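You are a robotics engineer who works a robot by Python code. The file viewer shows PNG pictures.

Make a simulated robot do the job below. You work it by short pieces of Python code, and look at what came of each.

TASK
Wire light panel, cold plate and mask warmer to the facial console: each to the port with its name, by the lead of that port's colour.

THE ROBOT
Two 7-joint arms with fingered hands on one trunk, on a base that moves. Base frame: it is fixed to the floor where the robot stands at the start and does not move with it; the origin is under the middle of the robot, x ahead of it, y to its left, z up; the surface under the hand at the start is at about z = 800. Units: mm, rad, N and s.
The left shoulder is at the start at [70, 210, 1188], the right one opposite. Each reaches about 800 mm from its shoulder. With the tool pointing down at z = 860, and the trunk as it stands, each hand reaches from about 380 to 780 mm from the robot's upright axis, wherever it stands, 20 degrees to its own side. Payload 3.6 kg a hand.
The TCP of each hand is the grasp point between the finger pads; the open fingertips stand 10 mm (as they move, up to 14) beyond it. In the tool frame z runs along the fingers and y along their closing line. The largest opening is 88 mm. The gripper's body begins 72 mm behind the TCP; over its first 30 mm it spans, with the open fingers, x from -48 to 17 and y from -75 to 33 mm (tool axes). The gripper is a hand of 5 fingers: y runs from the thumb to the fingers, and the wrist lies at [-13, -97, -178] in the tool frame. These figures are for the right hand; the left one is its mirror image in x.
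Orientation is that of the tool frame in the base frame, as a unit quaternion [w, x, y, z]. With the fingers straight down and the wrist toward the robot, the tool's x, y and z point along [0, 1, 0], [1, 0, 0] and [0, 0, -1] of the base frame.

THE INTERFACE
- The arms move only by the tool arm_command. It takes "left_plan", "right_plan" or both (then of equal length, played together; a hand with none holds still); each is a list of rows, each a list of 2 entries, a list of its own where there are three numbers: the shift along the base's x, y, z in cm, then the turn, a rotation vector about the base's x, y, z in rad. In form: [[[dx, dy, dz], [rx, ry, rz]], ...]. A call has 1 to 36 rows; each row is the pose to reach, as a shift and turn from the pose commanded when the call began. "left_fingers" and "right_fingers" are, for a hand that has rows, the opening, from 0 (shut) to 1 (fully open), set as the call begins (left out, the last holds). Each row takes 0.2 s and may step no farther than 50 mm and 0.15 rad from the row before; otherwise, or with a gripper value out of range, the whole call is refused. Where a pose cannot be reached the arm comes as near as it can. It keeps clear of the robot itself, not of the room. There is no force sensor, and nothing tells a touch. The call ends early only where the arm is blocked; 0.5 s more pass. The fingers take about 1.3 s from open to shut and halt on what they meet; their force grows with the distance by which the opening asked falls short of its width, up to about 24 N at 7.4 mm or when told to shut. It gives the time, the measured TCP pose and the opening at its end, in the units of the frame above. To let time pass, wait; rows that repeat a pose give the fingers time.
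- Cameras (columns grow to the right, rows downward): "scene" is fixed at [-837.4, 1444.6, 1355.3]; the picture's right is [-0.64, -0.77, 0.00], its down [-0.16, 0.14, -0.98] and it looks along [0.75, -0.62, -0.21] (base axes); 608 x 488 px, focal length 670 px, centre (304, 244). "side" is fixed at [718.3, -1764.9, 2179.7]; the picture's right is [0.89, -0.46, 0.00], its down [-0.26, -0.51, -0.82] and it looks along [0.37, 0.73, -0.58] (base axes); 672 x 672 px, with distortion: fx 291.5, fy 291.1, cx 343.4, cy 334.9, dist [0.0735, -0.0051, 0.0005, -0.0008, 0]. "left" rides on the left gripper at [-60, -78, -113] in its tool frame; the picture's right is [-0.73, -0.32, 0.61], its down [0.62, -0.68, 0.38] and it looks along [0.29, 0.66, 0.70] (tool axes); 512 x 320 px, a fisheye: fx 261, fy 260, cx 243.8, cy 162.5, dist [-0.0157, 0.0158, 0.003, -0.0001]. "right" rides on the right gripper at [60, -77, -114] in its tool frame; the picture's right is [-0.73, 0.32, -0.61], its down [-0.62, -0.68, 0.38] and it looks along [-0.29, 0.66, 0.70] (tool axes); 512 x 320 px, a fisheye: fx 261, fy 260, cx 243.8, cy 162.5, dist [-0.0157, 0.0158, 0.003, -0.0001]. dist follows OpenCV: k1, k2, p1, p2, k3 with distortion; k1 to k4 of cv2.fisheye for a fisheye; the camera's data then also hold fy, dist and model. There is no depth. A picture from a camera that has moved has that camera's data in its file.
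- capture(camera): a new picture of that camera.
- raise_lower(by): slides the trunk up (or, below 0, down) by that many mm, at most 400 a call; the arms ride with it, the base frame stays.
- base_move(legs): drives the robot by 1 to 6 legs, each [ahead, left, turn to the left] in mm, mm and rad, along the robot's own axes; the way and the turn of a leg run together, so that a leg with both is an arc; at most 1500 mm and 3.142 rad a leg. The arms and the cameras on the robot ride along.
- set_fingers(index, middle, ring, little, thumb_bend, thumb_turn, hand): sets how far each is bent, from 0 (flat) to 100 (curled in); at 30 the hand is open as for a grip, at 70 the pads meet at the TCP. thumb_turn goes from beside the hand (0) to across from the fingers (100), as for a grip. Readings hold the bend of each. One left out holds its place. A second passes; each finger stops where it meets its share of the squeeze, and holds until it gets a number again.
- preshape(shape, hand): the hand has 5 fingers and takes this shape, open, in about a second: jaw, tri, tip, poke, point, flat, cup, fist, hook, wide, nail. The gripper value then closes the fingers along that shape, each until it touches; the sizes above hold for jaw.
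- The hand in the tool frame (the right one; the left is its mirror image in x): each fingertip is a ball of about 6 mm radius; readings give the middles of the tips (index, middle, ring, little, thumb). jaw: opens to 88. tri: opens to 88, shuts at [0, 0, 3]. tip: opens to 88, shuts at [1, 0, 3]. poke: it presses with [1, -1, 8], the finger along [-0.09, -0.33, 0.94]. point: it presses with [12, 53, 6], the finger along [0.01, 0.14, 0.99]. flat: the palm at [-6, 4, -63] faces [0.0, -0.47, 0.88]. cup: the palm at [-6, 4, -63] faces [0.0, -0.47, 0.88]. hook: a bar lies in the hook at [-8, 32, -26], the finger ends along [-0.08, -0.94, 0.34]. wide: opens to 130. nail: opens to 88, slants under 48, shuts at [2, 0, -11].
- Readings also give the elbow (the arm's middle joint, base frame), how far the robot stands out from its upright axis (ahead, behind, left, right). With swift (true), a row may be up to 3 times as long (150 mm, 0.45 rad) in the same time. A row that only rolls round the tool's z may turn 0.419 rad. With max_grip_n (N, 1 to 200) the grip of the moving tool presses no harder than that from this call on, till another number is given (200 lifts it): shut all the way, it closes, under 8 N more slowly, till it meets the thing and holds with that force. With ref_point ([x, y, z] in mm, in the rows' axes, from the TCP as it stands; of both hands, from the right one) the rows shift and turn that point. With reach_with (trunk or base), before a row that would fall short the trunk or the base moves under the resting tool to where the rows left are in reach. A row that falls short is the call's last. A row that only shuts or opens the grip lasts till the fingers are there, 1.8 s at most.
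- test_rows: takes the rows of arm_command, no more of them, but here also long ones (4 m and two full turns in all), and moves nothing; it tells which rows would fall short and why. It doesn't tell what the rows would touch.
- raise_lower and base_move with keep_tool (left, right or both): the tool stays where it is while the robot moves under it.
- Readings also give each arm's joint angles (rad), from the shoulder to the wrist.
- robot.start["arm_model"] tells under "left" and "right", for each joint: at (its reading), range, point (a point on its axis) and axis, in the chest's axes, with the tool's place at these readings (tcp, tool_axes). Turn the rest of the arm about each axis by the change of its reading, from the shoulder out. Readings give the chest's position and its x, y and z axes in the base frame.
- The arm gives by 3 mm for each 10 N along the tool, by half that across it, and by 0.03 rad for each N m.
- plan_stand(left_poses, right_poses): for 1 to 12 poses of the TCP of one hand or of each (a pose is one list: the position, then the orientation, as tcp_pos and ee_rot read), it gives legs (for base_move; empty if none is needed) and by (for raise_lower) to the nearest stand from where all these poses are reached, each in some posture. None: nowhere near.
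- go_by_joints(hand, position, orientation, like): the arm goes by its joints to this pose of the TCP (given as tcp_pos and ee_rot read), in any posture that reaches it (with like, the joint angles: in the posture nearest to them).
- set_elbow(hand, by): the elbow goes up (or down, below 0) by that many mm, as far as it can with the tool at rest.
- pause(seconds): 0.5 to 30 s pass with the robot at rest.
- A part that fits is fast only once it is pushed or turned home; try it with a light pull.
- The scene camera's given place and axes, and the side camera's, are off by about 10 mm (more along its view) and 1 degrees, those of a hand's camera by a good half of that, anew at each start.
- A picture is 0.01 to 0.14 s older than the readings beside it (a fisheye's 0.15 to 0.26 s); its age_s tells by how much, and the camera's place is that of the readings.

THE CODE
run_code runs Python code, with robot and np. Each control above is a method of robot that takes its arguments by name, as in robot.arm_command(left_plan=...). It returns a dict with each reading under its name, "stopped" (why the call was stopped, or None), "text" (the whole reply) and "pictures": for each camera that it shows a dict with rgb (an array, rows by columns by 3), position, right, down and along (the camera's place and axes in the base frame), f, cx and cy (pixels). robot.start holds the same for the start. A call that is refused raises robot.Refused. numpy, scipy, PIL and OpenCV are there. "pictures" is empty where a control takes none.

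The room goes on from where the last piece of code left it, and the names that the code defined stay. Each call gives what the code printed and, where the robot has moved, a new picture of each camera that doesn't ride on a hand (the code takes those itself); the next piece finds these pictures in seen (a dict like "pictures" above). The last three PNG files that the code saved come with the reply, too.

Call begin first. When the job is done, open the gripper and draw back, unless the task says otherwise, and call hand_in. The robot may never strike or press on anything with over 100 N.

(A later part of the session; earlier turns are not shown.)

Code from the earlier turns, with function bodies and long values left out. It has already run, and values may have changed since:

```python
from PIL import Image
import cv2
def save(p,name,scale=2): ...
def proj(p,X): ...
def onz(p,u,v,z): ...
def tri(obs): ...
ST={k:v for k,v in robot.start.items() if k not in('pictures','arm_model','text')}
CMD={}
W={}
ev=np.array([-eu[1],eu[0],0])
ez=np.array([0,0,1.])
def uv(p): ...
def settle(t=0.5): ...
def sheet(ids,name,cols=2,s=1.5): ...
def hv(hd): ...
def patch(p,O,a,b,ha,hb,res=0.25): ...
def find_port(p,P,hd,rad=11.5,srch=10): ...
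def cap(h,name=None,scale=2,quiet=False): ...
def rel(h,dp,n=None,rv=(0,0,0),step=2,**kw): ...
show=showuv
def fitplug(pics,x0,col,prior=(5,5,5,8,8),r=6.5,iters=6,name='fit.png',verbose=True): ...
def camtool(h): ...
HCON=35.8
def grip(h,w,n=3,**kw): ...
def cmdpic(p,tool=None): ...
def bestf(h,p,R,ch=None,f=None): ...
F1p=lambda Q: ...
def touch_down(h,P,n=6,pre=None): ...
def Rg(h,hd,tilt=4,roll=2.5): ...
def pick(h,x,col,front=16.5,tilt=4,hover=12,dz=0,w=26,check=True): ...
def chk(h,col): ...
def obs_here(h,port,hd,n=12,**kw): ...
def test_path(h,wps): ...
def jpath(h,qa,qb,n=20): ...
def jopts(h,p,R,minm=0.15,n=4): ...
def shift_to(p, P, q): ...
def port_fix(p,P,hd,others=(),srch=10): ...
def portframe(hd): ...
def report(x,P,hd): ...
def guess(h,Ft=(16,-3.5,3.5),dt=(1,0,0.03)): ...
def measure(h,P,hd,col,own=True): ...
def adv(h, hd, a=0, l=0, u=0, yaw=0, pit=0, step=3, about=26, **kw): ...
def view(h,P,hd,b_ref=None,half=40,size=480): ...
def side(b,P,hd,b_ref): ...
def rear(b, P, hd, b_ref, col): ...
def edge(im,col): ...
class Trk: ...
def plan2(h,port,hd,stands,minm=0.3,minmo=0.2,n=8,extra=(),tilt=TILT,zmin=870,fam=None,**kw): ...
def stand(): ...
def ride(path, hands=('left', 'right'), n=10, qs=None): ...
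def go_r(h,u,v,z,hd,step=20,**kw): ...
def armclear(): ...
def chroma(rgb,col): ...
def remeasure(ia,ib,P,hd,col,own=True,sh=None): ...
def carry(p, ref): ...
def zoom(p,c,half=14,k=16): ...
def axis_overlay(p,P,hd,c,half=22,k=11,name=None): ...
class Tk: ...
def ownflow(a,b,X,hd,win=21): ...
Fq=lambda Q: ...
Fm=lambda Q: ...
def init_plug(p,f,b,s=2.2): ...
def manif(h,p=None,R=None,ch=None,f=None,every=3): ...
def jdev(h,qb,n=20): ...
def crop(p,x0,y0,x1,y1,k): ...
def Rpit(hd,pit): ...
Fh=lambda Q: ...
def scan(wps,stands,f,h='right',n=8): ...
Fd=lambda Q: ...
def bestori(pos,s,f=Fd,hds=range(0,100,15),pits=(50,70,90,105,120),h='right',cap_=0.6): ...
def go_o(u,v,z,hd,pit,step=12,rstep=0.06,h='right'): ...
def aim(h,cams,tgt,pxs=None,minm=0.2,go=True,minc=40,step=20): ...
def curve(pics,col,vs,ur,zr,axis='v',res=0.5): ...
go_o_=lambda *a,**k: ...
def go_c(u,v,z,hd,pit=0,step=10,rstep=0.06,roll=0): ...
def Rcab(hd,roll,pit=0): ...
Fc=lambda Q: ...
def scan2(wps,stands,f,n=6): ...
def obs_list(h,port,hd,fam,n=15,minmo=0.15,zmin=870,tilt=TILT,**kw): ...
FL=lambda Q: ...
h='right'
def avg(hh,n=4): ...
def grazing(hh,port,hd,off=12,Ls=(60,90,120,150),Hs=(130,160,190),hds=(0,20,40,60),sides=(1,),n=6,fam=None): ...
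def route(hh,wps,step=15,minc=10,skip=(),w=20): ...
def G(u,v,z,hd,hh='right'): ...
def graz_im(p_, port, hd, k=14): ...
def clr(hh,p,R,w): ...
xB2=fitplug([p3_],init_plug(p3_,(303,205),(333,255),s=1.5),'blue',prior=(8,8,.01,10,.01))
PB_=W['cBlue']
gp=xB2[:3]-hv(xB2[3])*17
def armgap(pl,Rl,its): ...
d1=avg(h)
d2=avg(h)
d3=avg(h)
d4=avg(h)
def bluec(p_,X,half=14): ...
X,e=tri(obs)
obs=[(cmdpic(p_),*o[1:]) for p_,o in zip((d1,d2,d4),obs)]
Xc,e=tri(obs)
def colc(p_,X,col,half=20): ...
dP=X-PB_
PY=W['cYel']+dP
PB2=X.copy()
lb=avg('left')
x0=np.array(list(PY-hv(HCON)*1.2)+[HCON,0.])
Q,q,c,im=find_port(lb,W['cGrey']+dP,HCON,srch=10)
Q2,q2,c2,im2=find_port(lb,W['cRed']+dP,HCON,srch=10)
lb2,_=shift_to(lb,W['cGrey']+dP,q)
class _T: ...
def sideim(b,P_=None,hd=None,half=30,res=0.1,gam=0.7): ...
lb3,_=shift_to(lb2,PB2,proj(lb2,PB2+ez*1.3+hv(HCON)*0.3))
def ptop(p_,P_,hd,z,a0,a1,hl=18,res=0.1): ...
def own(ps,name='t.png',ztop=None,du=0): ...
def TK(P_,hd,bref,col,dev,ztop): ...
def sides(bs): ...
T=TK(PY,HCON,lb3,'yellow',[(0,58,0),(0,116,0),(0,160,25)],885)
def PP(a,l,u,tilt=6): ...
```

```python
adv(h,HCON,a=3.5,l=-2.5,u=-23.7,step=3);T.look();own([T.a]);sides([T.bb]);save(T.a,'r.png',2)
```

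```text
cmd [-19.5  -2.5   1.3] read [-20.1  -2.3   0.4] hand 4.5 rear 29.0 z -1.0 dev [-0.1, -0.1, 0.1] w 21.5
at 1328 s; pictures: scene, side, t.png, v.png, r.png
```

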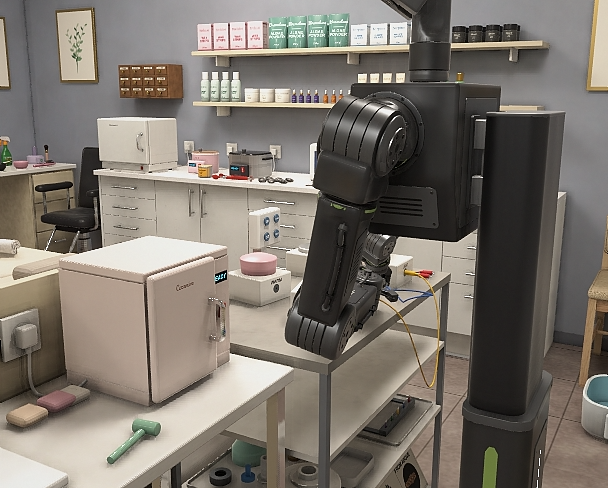

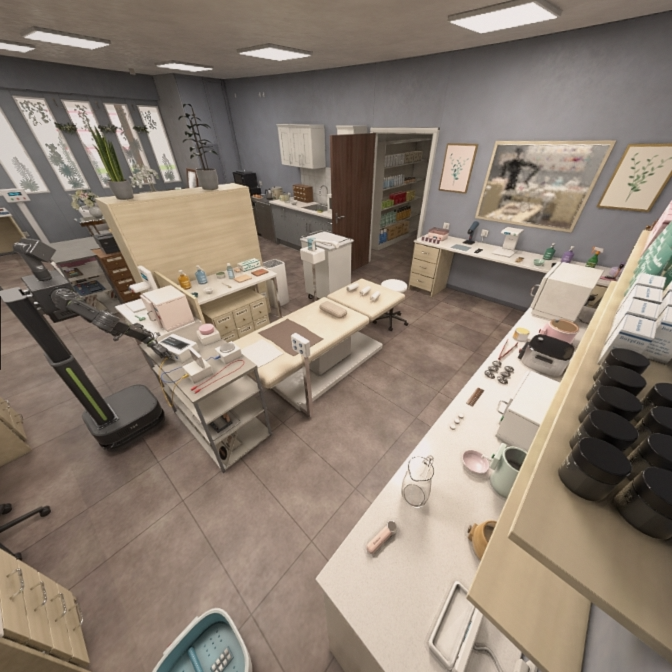

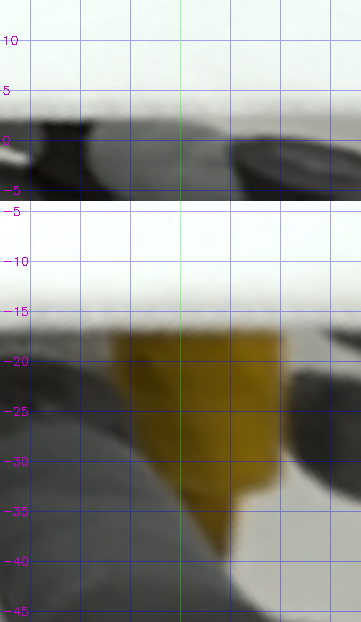

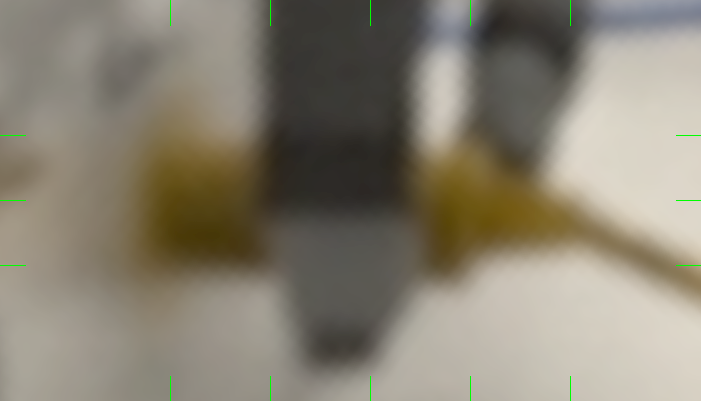

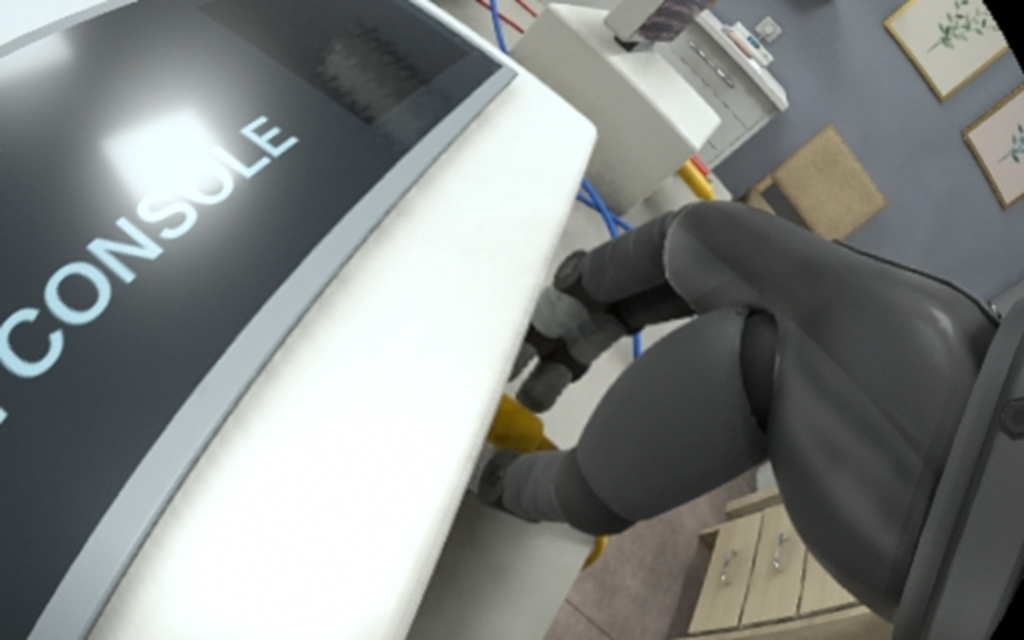

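```python
grip(h,0,n=6,max_grip_n=14);T.look();A=[T.a];B=[T.bb]
grip(h,0,n=2,max_grip_n=19)
def pushes(n,first_u=0,lim=1.3,da=1.3):
    for i in range(n):
        T.step(a=da,u=first_u if i==0 else 0);A.append(T.a);B.append(T.bb)
        if np.median(T.dv)>lim or ST[T.h+'_width']<6.5:print('stop');break
pushes(6,1.0)
own(A[::-2][::-1][-4:]);sides(B[::-3][::-1][-3:])
```

```text
grip 8.0 [66.0, 67.0, 99.0, 100.0, 65.0, 100.0] [7.3, 8.3, 2.1] [-6.5, 9.0, 2.5] [0.2, -13.0, 2.0]
cmd [-19.5  -2.5   1.3] read [-20.1  -2.3   0.3] hand 3.7 rear 30.4 z -0.9 dev [-0.1, -0.1, 0.2] w 7.9
grip 6.7 [67.0, 67.0, 100.0, 100.0, 65.0, 100.0] [7.7, 9.5, 2.8] [-7.4, 8.9, 2.8] [0.2, -11.3, 2.4]
cmd [-18.2  -2.5   2.3] read [-21.1  -1.9   2. ] hand 3.9 rear 29.0 z -1.3 dev [0.5, 0.4, -0.8] w 6.6
cmd [-16.9  -2.5   2.3] read [-21.   -2.    2.3] hand 4.3 rear 29.4 z 0.1 dev [0.7, 0.6, -0.6] w 7.0
cmd [-15.6  -2.5   2.3] read [-20.4  -0.8   2.1] hand 5.2 rear 29.6 z 0.5 dev [0.7, 0.6, -0.2] w 7.0
cmd [-14.3  -2.5   2.3] read [-19.3  -2.    0.8] hand 6.6 rear 27.4 z -0.5 dev [1.1, 1.0, 0.1] w 7.0
cmd [-13.   -2.5   2.3] read [-19.1  -1.9   0.6] hand 7.0 rear 27.6 z -0.1 dev [1.3, 1.1, 1.5] w 7.0
cmd [-11.7  -2.5   2.3] read [-18.8  -1.9   0.9] hand 7.3 rear 27.8 z 0.5 dev [1.5, 1.3, -0.1] w 7.0
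at 1337 s; pictures: scene, side, t.png, v.png
```

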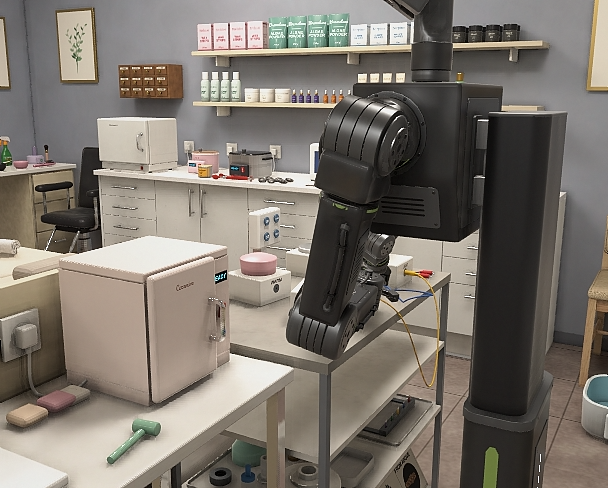

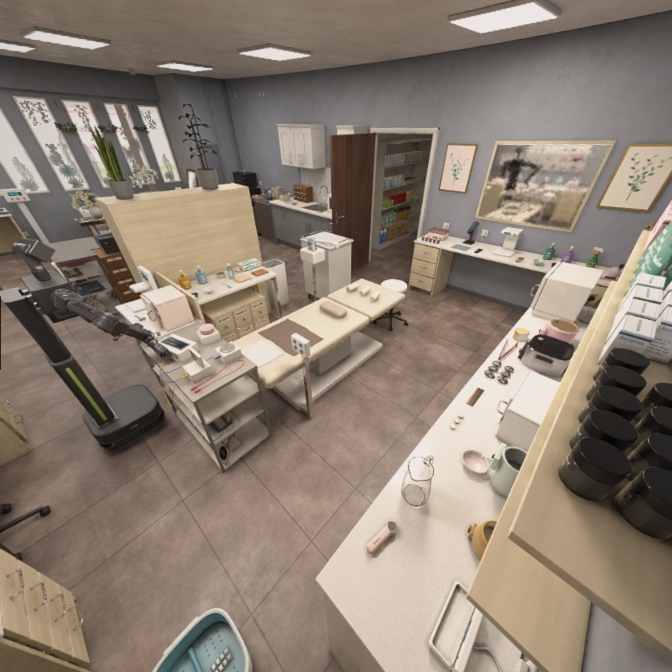

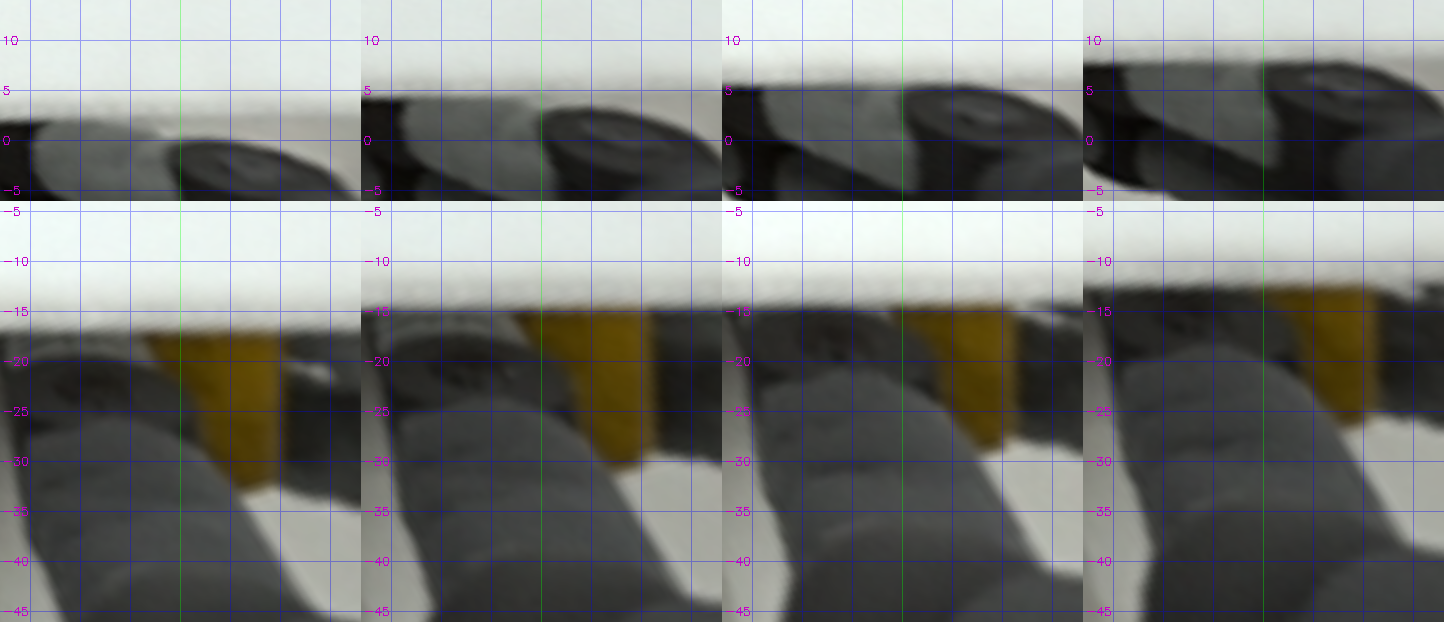

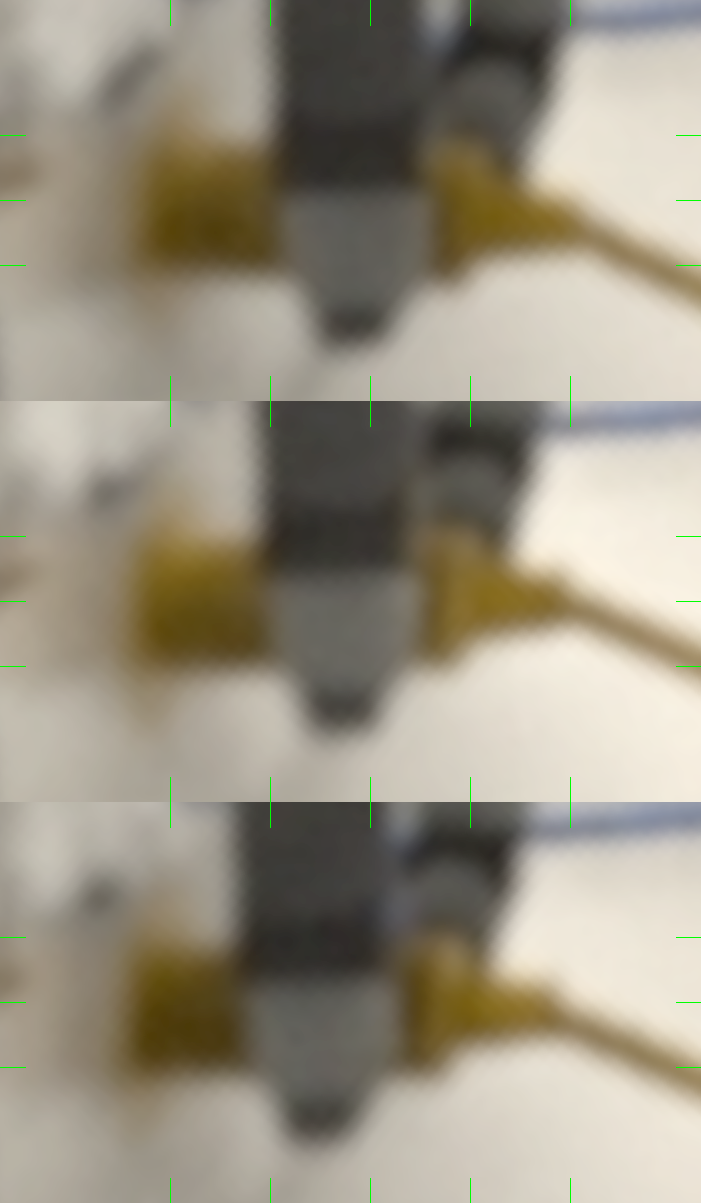

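```python
A=A[-1:];B=B[-1:];pushes(2,lim=2.2)
c=(T.M@(CMD[h][0]-T.P))[0]
adv(h,HCON,a=-18.5-c,step=2);T.look()
T.step(a=-3.0);b1=T.bb
adv(h,HCON,a=3.0,step=1.5)
grip(h,20,n=3);adv(h,HCON,a=-5,step=2.5);adv(h,HCON,a=-3,u=24,step=4);T.look();sides([B[-1],b1,T.bb])
route(h,[(PB_-hv(HCON)*57+ez*25+hv(HCON+90)*15,Rg(h,HCON))],step=8);settle();d5=avg(h)
Image.fromarray(np.vstack([graz_im(d3,PY,HCON),graz_im(d5,PY,HCON)])).save('t.png');print(portframe(HCON)@(d5['position']-PY))
```

```text
cmd [-10.4  -2.5   2.3] read [-17.3  -1.1   1.7] hand 8.3 rear 27.6 z -0.1 dev [1.9, 1.8, 1.9] w 6.8
cmd [-9.1 -2.5  2.3] read [-16.9  -1.1   1.7] hand 8.7 rear 27.9 z 0.2 dev [2.0, 1.8, 2.1] w 6.8
cmd [-18.5  -2.5   2.3] read [-19.7  -1.5   2.2] hand 5.0 rear 29.3 z 0.6 dev [-0.1, -0.2, 0.2] w 6.7
cmd [-21.5  -2.5   2.3] read [-21.5  -1.    1.7] hand 4.3 rear 29.0 z 0.2 dev [-0.3, -0.3, -0.0] w 6.3
grip 18.9 [60.0, 61.0, 95.0, 97.0, 62.0, 100.0] [6.7, 15.6, 4.2] [-7.2, 15.7, 2.5] [0.1, -17.3, 3.0]
cmd [-26.5  -2.5  26.3] read [-27.2  -2.5  26. ] hand -3.0 rear 27.8 z -0.2 dev [-0.1, -0.1, 0.0] w 18.9
route (21.0, 'console', 0, array([397.,  77., 866.])) other 81 every row is in reach
right uv [379.9  34.3 864.9] cmd [381.3  34.3 864.7] w 18.9 q [1.16, 1.52, -2.08, 1.86, 0.37, -1.05, 2.42]
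[ -3.8  37.8 132.7]
at 1350 s; pictures: scene, side, v.png, t.png
```

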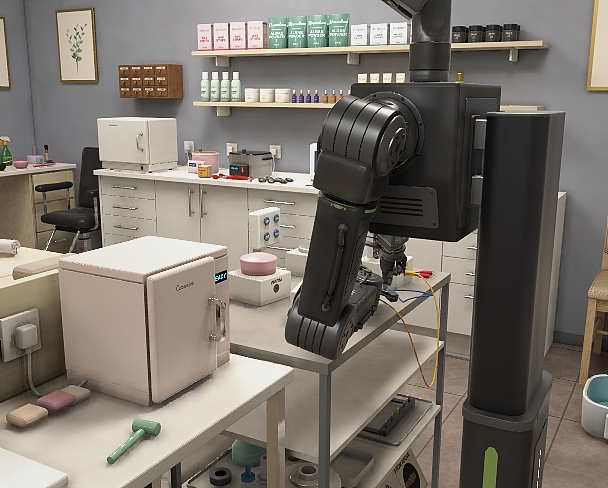

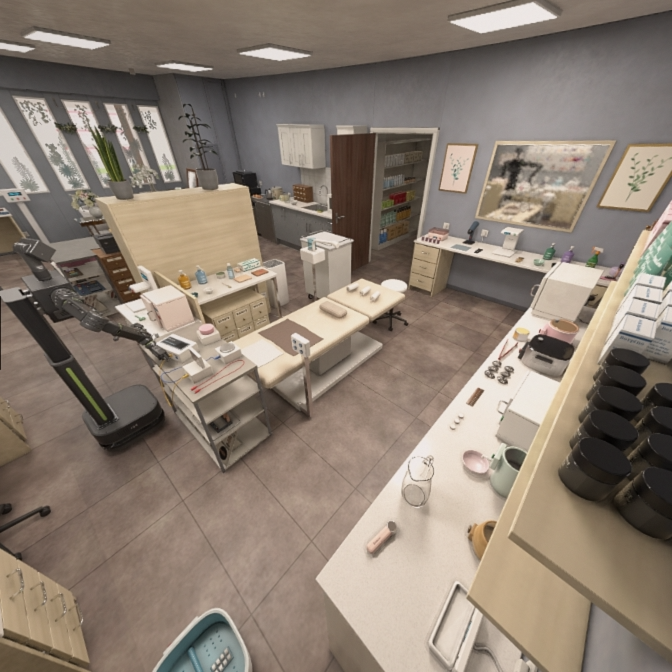

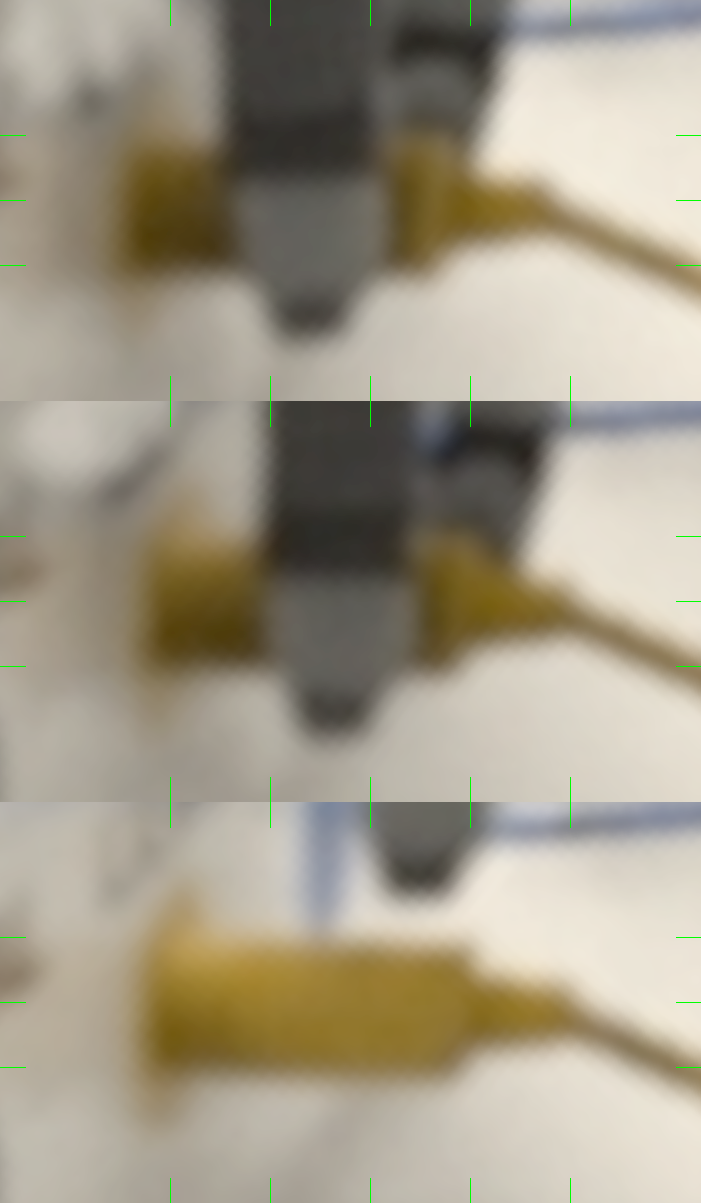

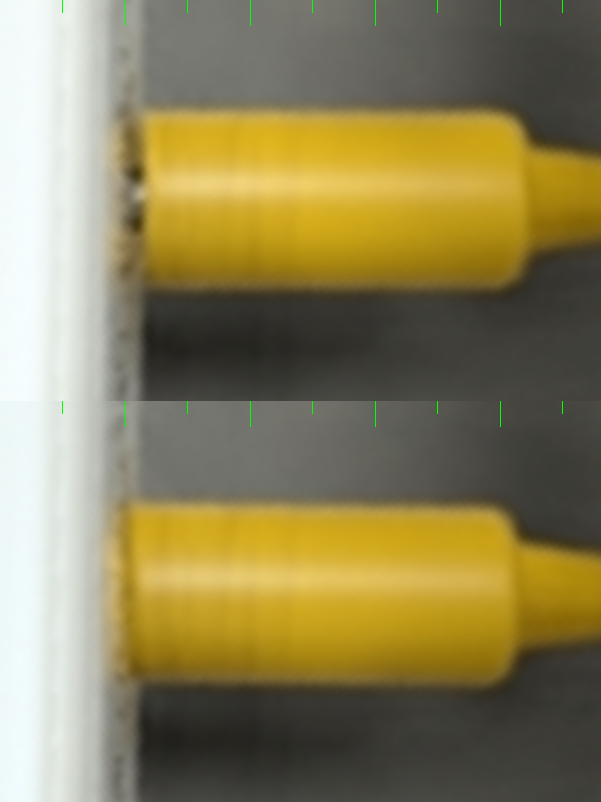

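```python
W['cYel']=PY;W['cBlue']=PB2;W['cRed']=W['cRed']+dP;W['cGrey']=W['cGrey']+dP
grip(h,25)
route(h,[G(385,-35,890,40),G(450,-52,890,45),G(546,-50,880,61)],step=15)
route(h,[(gp+ez*16,Rg(h,61))],step=8,minc=4,skip=('table',))
xB2=pick(h,xB2,'blue',front=17.5,w=25);show(h)
```

```text
grip 22.8 [59.0, 59.0, 95.0, 96.0, 59.0, 100.0] [6.7, 17.7, 4.5] [-6.7, 17.8, 3.5] [-0.5, -20.4, 3.2]
route (28.0, 'panel', 23, array([534., -50., 881.])) other 132 every row is in reach
right uv [545.  -51.2 878.4] cmd [546. -50. 880.] w 22.8 q [1.25, 1.22, -2.06, 1.11, 0.82, -0.43, 1.6]
route (21.0, 'console', 32, array([547., -48., 826.])) other 233 every row is in reach
right uv [546.9 -47.4 826.6] cmd [546.8 -48.2 826. ] w 22.8 q [1.08, 1.07, -2.03, 0.89, 0.81, -0.32, 1.7]
plug F uv [559.9 -36.9 806.5] yaw 60.7 pitch 0.0 r 6.84 n [31] rms 0.14
[(8.0, 'console', 32), (33.0, 'panel', 28), (34.0, 'light', 23)]
plug F uv [560.2 -36.2 806.5] yaw 61.0 pitch 0.0 r 6.90 n [31] rms 0.15
off [ 0.2 -0.5 -0.3]
 cmd z 810.7 read 812.0 moved -1.16 (-4.15, -3.24)
plug F uv [559.3 -37.4 806.5] yaw 61.2 pitch 0.0 r 6.83 n [25] rms 0.19
F in tool [17.1  0.7  6.2] [545.3 -47.8 811.5]
right uv [545.9 -48.1 812. ] cmd [546.9 -47.8 810.7] w 22.8 q [1.05, 1.02, -2.07, 0.81, 0.82, -0.26, 1.74]
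at 1363 s; pictures: scene, side, right.png, fit.png
```

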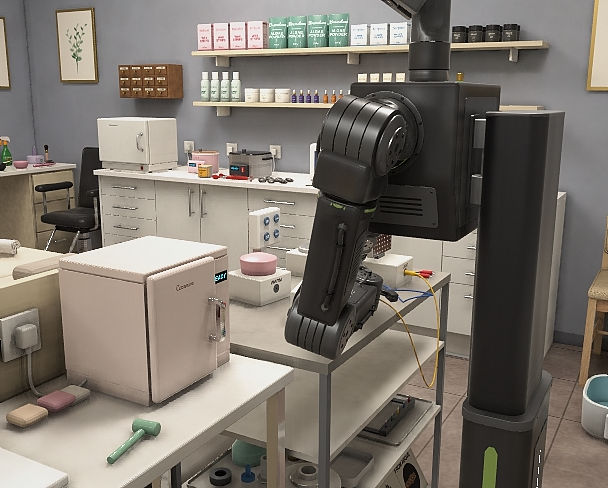

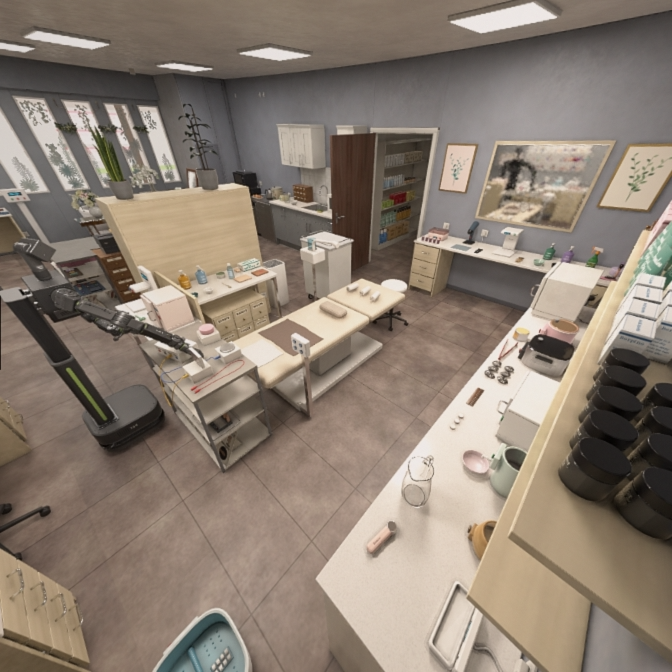

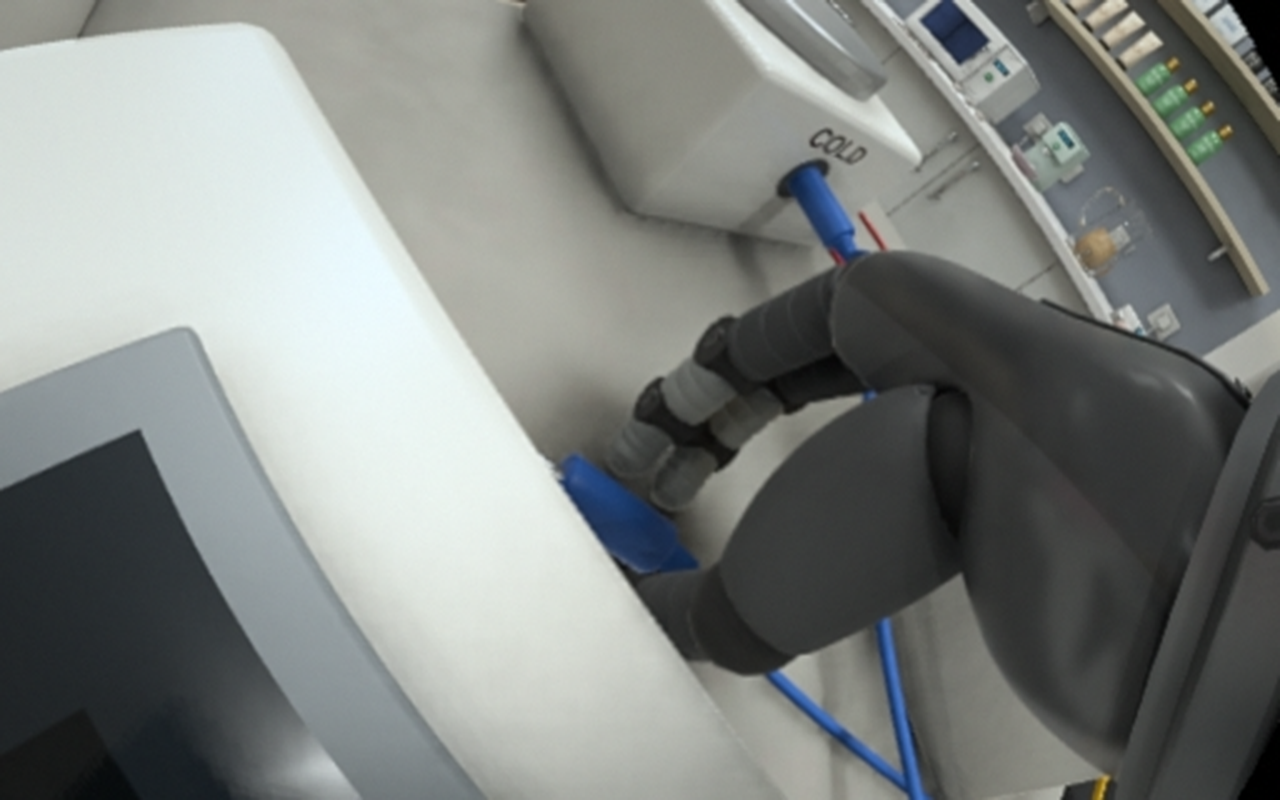

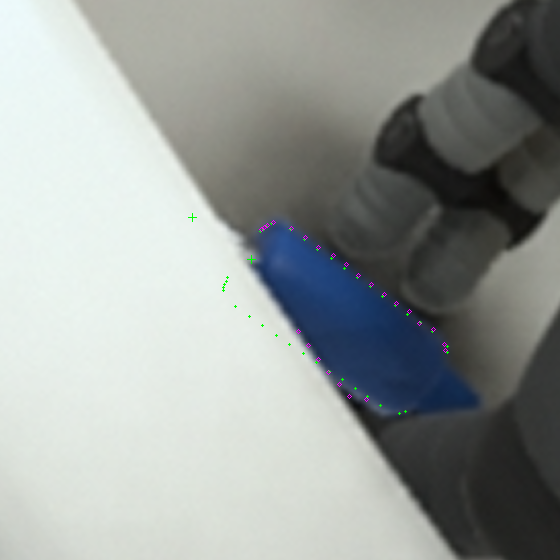

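```python
rel(h,-hv(61+90)*1.8,n=2);settle()
touch_down(h,xB2[:3]-hv(61)*14-hv(151)*4+ez*4,n=3)
p=cap(h,'r.png',2.5,quiet=True);x=fitplug([p],xB2,'blue',prior=(8,8,.01,10,.01));t=p['position']-CMD[h][1]@camtool(h)[0];print('F in tool',CMD[h][1].T@(x[:3]-t),uv(t));show(h)
```

```text
cmd z 809.7 read 809.4 moved -0.02 (0.55, 0.95)
plug F uv [559.3 -36.7 806.5] yaw 61.5 pitch 0.0 r 6.75 n [26] rms 0.23
F in tool [17.8 -1.7  4.2] [546.4 -49.3 809.6]
right uv [547.9 -49.4 809.4] cmd [548.1 -49.2 809.7] w 25.4 q [1.05, 1.0, -2.09, 0.78, 0.86, -0.25, 1.71]
at 1366 s; pictures: scene, side, r.png, fit.png
```

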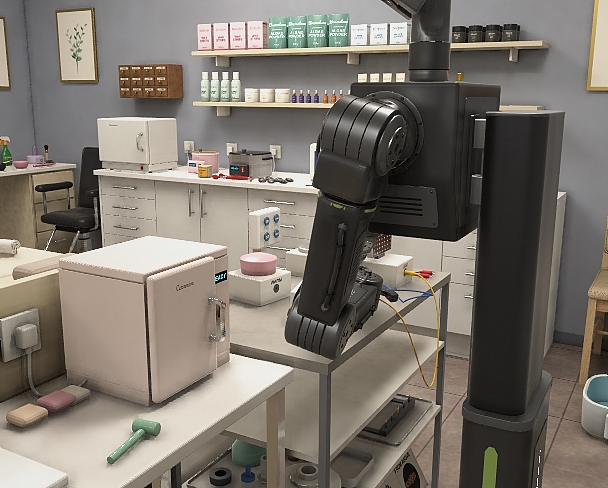

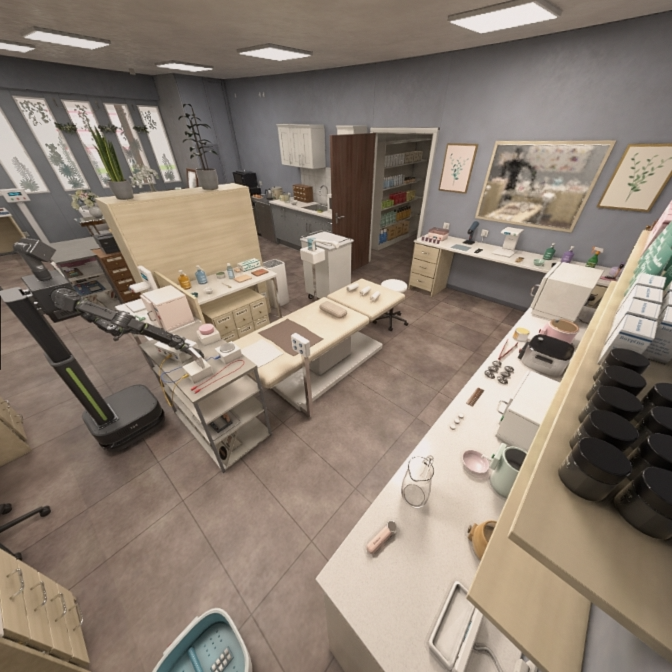

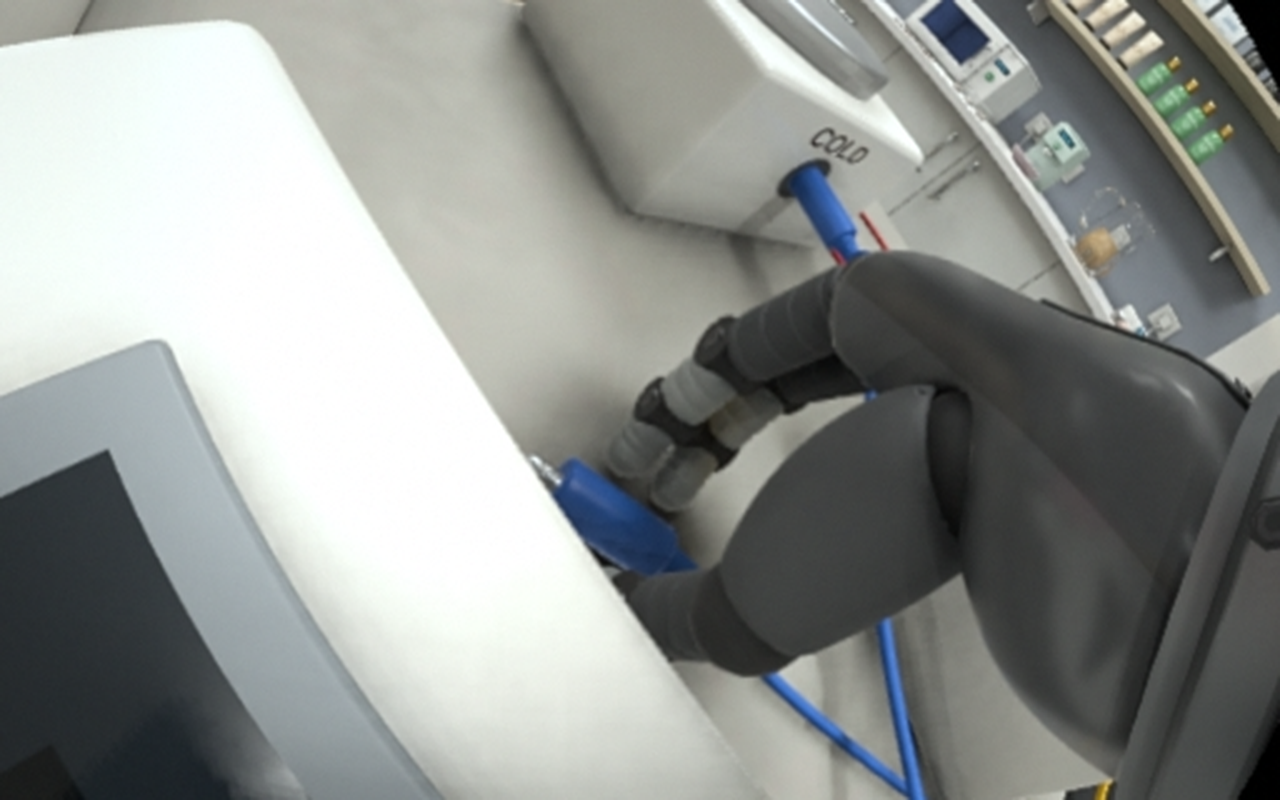

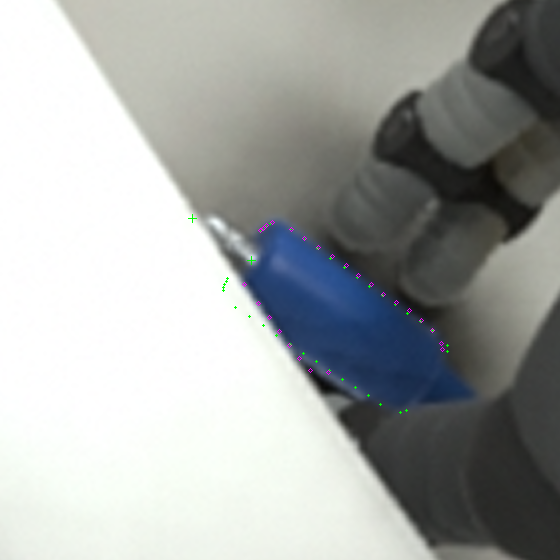

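```python
rel(h,ez*0.5,n=1)
grip(h,0,n=8,max_grip_n=8);zpick=CMD[h][0][2]
rel(h,ez*18-ev*4,step=4);p=chk(h,'blue')
route(h,[G(530,-55,843.5,52)],step=7,minc=5);p=chk(h,'blue');q1=p
route(h,[G(470,-50,843.5,42)],step=8,minc=5);p=chk(h,'blue');q2=p
sheet([q1['id'],q2['id']],'s.png',2,1.5)
```

```text
grip 7.4 [66.0, 67.0, 100.0, 100.0, 65.0, 100.0] [8.5, 7.6, 4.2] [-6.7, 9.2, 3.2] [0.8, -11.6, 2.5]
in hand: F [18.1 -3.6  4.4] on y=-1.6: [17.  -1.6  7.3] dir [0.993, -0.061, 0.103]
   width 7.4
route (19.0, 'table', 12, array([546., -53., 830.])) other 228 every row is in reach
right uv [528.9 -54.6 844.4] cmd [530.  -55.  843.5] w 6.7 q [1.13, 1.16, -2.02, 1.04, 0.75, -0.48, 1.83]
in hand: F [18.5 -3.1  4.5] on y=-1.2: [17.4 -1.2  7.3] dir [0.995, -0.076, 0.065]
   width 6.7
route (9.0, 'console', 17, array([470., -50., 844.])) other 203 every row is in reach
right uv [469.3 -48.4 844.3] cmd [470.  -50.  843.5] w 6.7 q [1.08, 1.31, -1.96, 1.3, 0.58, -0.68, 2.1]
in hand: F [18.8 -3.2  4.6] on y=-1.2: [17.7 -1.2  7.5] dir [0.991, -0.041, 0.125]
   width 6.7
at 1375 s; pictures: scene, side, fit.png, s.png
```

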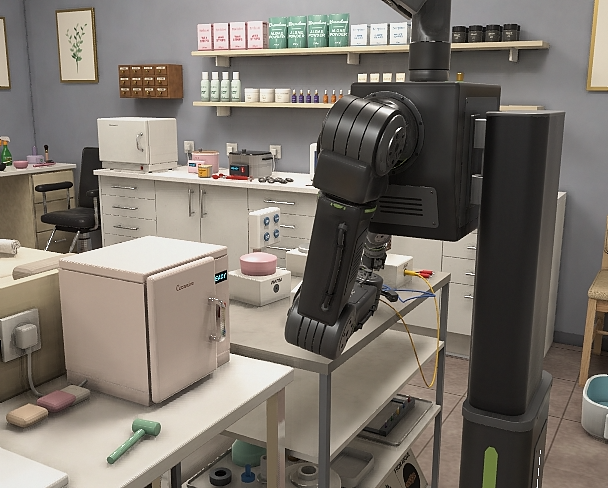

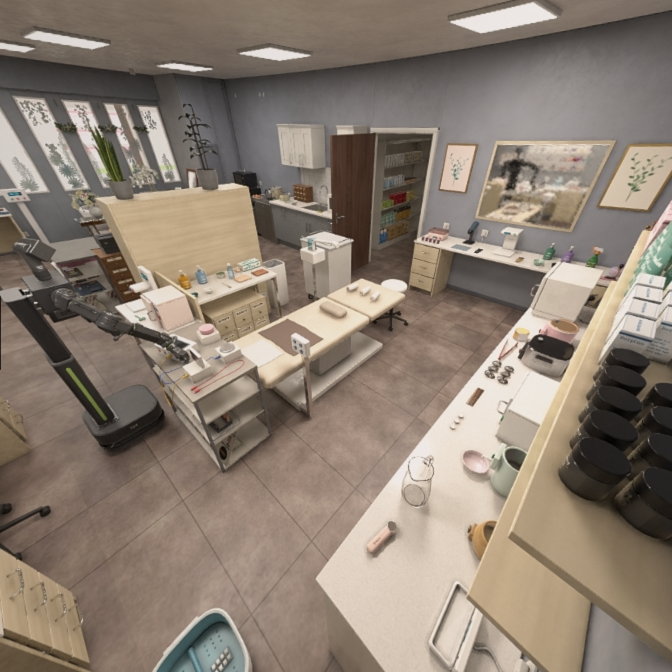

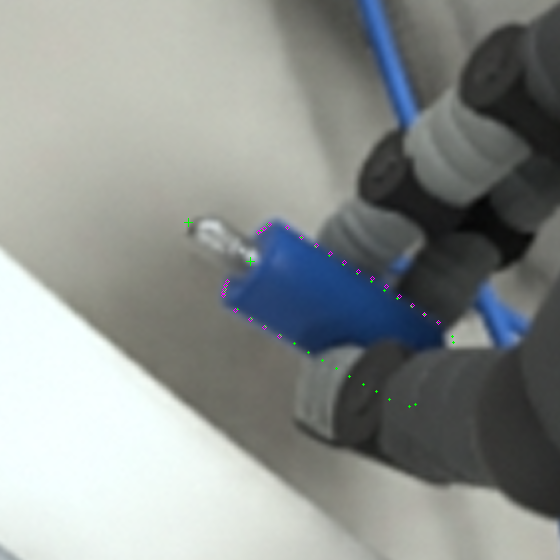

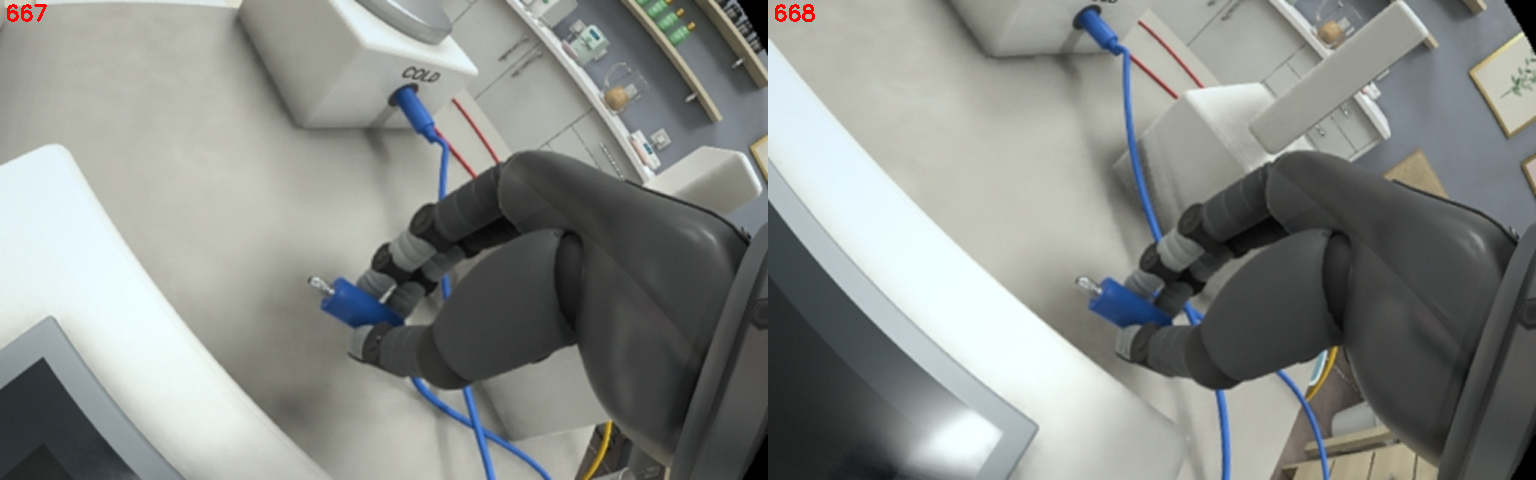

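```python
P=PB2;HD=HCON
T=TK(PB2,HCON,lb3,'blue',[(0,116,0),(0,174,0),(0,218,25)],885)
route(h,[G(405,-35,846,38)],step=8,minc=5);p=chk(h,'blue');q1=p
route(h,[PP(-64,-2.5,6.5,4)],step=8,minc=5);p=chk(h,'blue');q2=p
T.look();sides([T.bb]);save(T.a,'r.png',2)
q=bluec(T.a,P,14);qa=cmdpic(T.a);print('port (cmd frame)',T.M@(onz(qa,*q,840)-P),'read frame',T.M@(onz(T.a,*q,840)-P))
```

```text
route (8.0, 'console', 16, array([454., -46., 844.])) other 186 every row is in reach
right uv [405.4 -35.3 846.4] cmd [405. -35. 846.] w 6.6 q [1.01, 1.45, -1.95, 1.54, 0.43, -0.78, 2.29]
in hand: F [18.8 -3.1  4.6] on y=-1.2: [17.7 -1.2  7.4] dir [0.994, -0.056, 0.099]
   width 6.6
route (35.0, 'table', 12, array([394., -15., 846.])) other 136 every row is in reach
right uv [376.4  18.  845.7] cmd [376.8  17.9 846.5] w 6.6 q [0.96, 1.49, -1.94, 1.77, 0.34, -0.97, 2.44]
in hand: F [18.6 -3.2  4.6] on y=-1.2: [17.5 -1.2  7.4] dir [0.994, -0.055, 0.096]
   width 6.6
cmd [-64.   -2.5   6.5] read [-64.1  -2.3   5.7] hand 0.0 rear 47.9 z -4.8 dev [0.0, 0.0, 0.0] w 6.6
port (cmd frame) [0.3 2.3 0. ] read frame [-0.5  1.5  0. ]
at 1381 s; pictures: scene, side, fit.png, v.png, r.png
```

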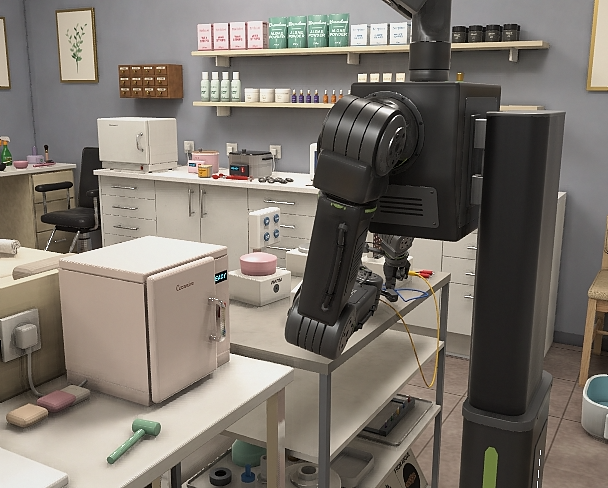

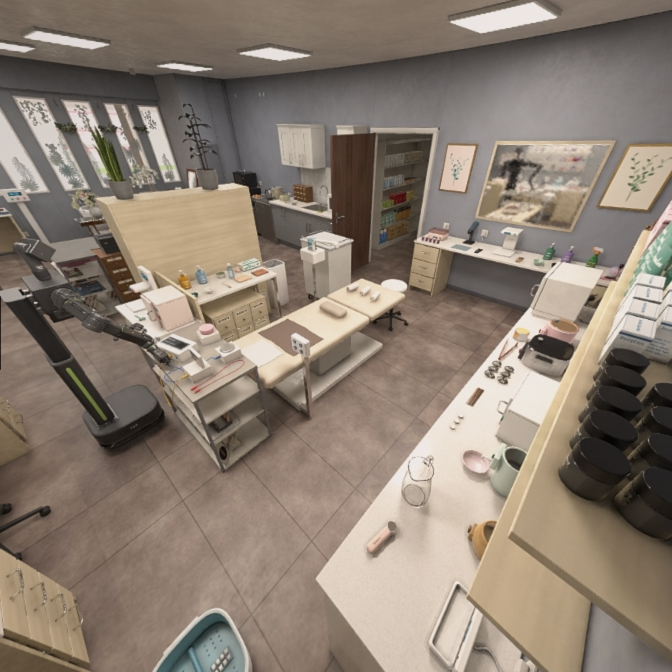

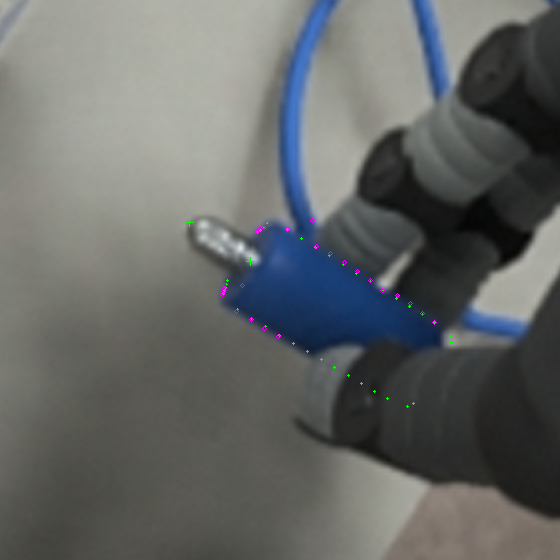

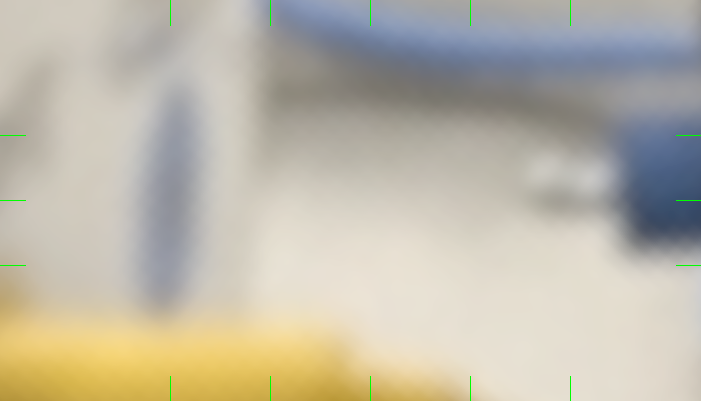

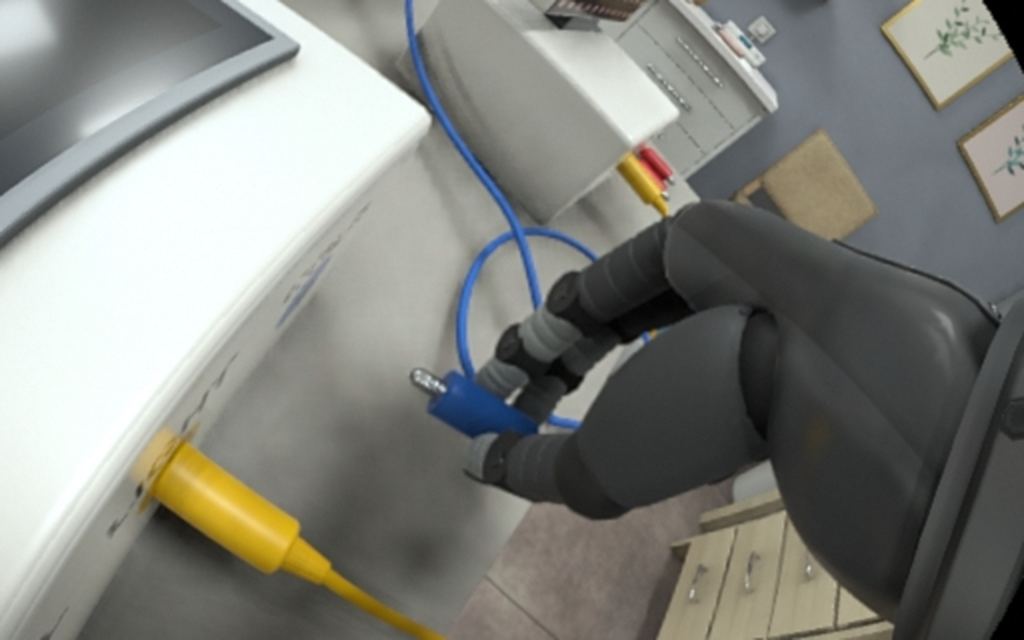

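```python
a_=avg(h);b_=T.fixp(avg('left'))
q=bluec(a_,P,16);a2,s=shift_to(a_,P,np.array(q));print('shift',T.M@s)
x=fitplug([a2,b_],guess(h,(18,-2.5,5.5),(1,-0.05,0.09)),'blue',prior=(5,5,5,4,6));report(x,P,HD)
im=patch(a2,P,np.cross(hv(HD),ez),-ez,22,22,0.1)[0].copy();cv2.circle(im,(220,220),115,(0,255,0),1)
im2=patch(a2,P-hv(HD)*55,-hv(HD+90),-hv(HD),15,22,0.1)[0].copy();cv2.line(im2,(150,0),(150,440),(0,255,0),1)
im3=patch(b_,P-hv(HD)*55,-hv(HD),-ez,30,22,0.1)[0].copy();cv2.line(im3,(0,220),(600,220),(0,255,0),1)
Image.fromarray(np.hstack([im,im2,im3])).save('t.png')
```

```text
shift [ 0.5 -2.5  1.7]
plug F uv [394.   19.2 840.7] yaw 40.8 pitch -0.7 r 6.82 n [23, 14] rms 0.19
   F (ahead,left,up) [-47.   -5.5   0.7] tip [-37.   -4.6   0.6] yaw err 5.0 pitch -0.7
at 1381 s; pictures: fit.png, t.png
```

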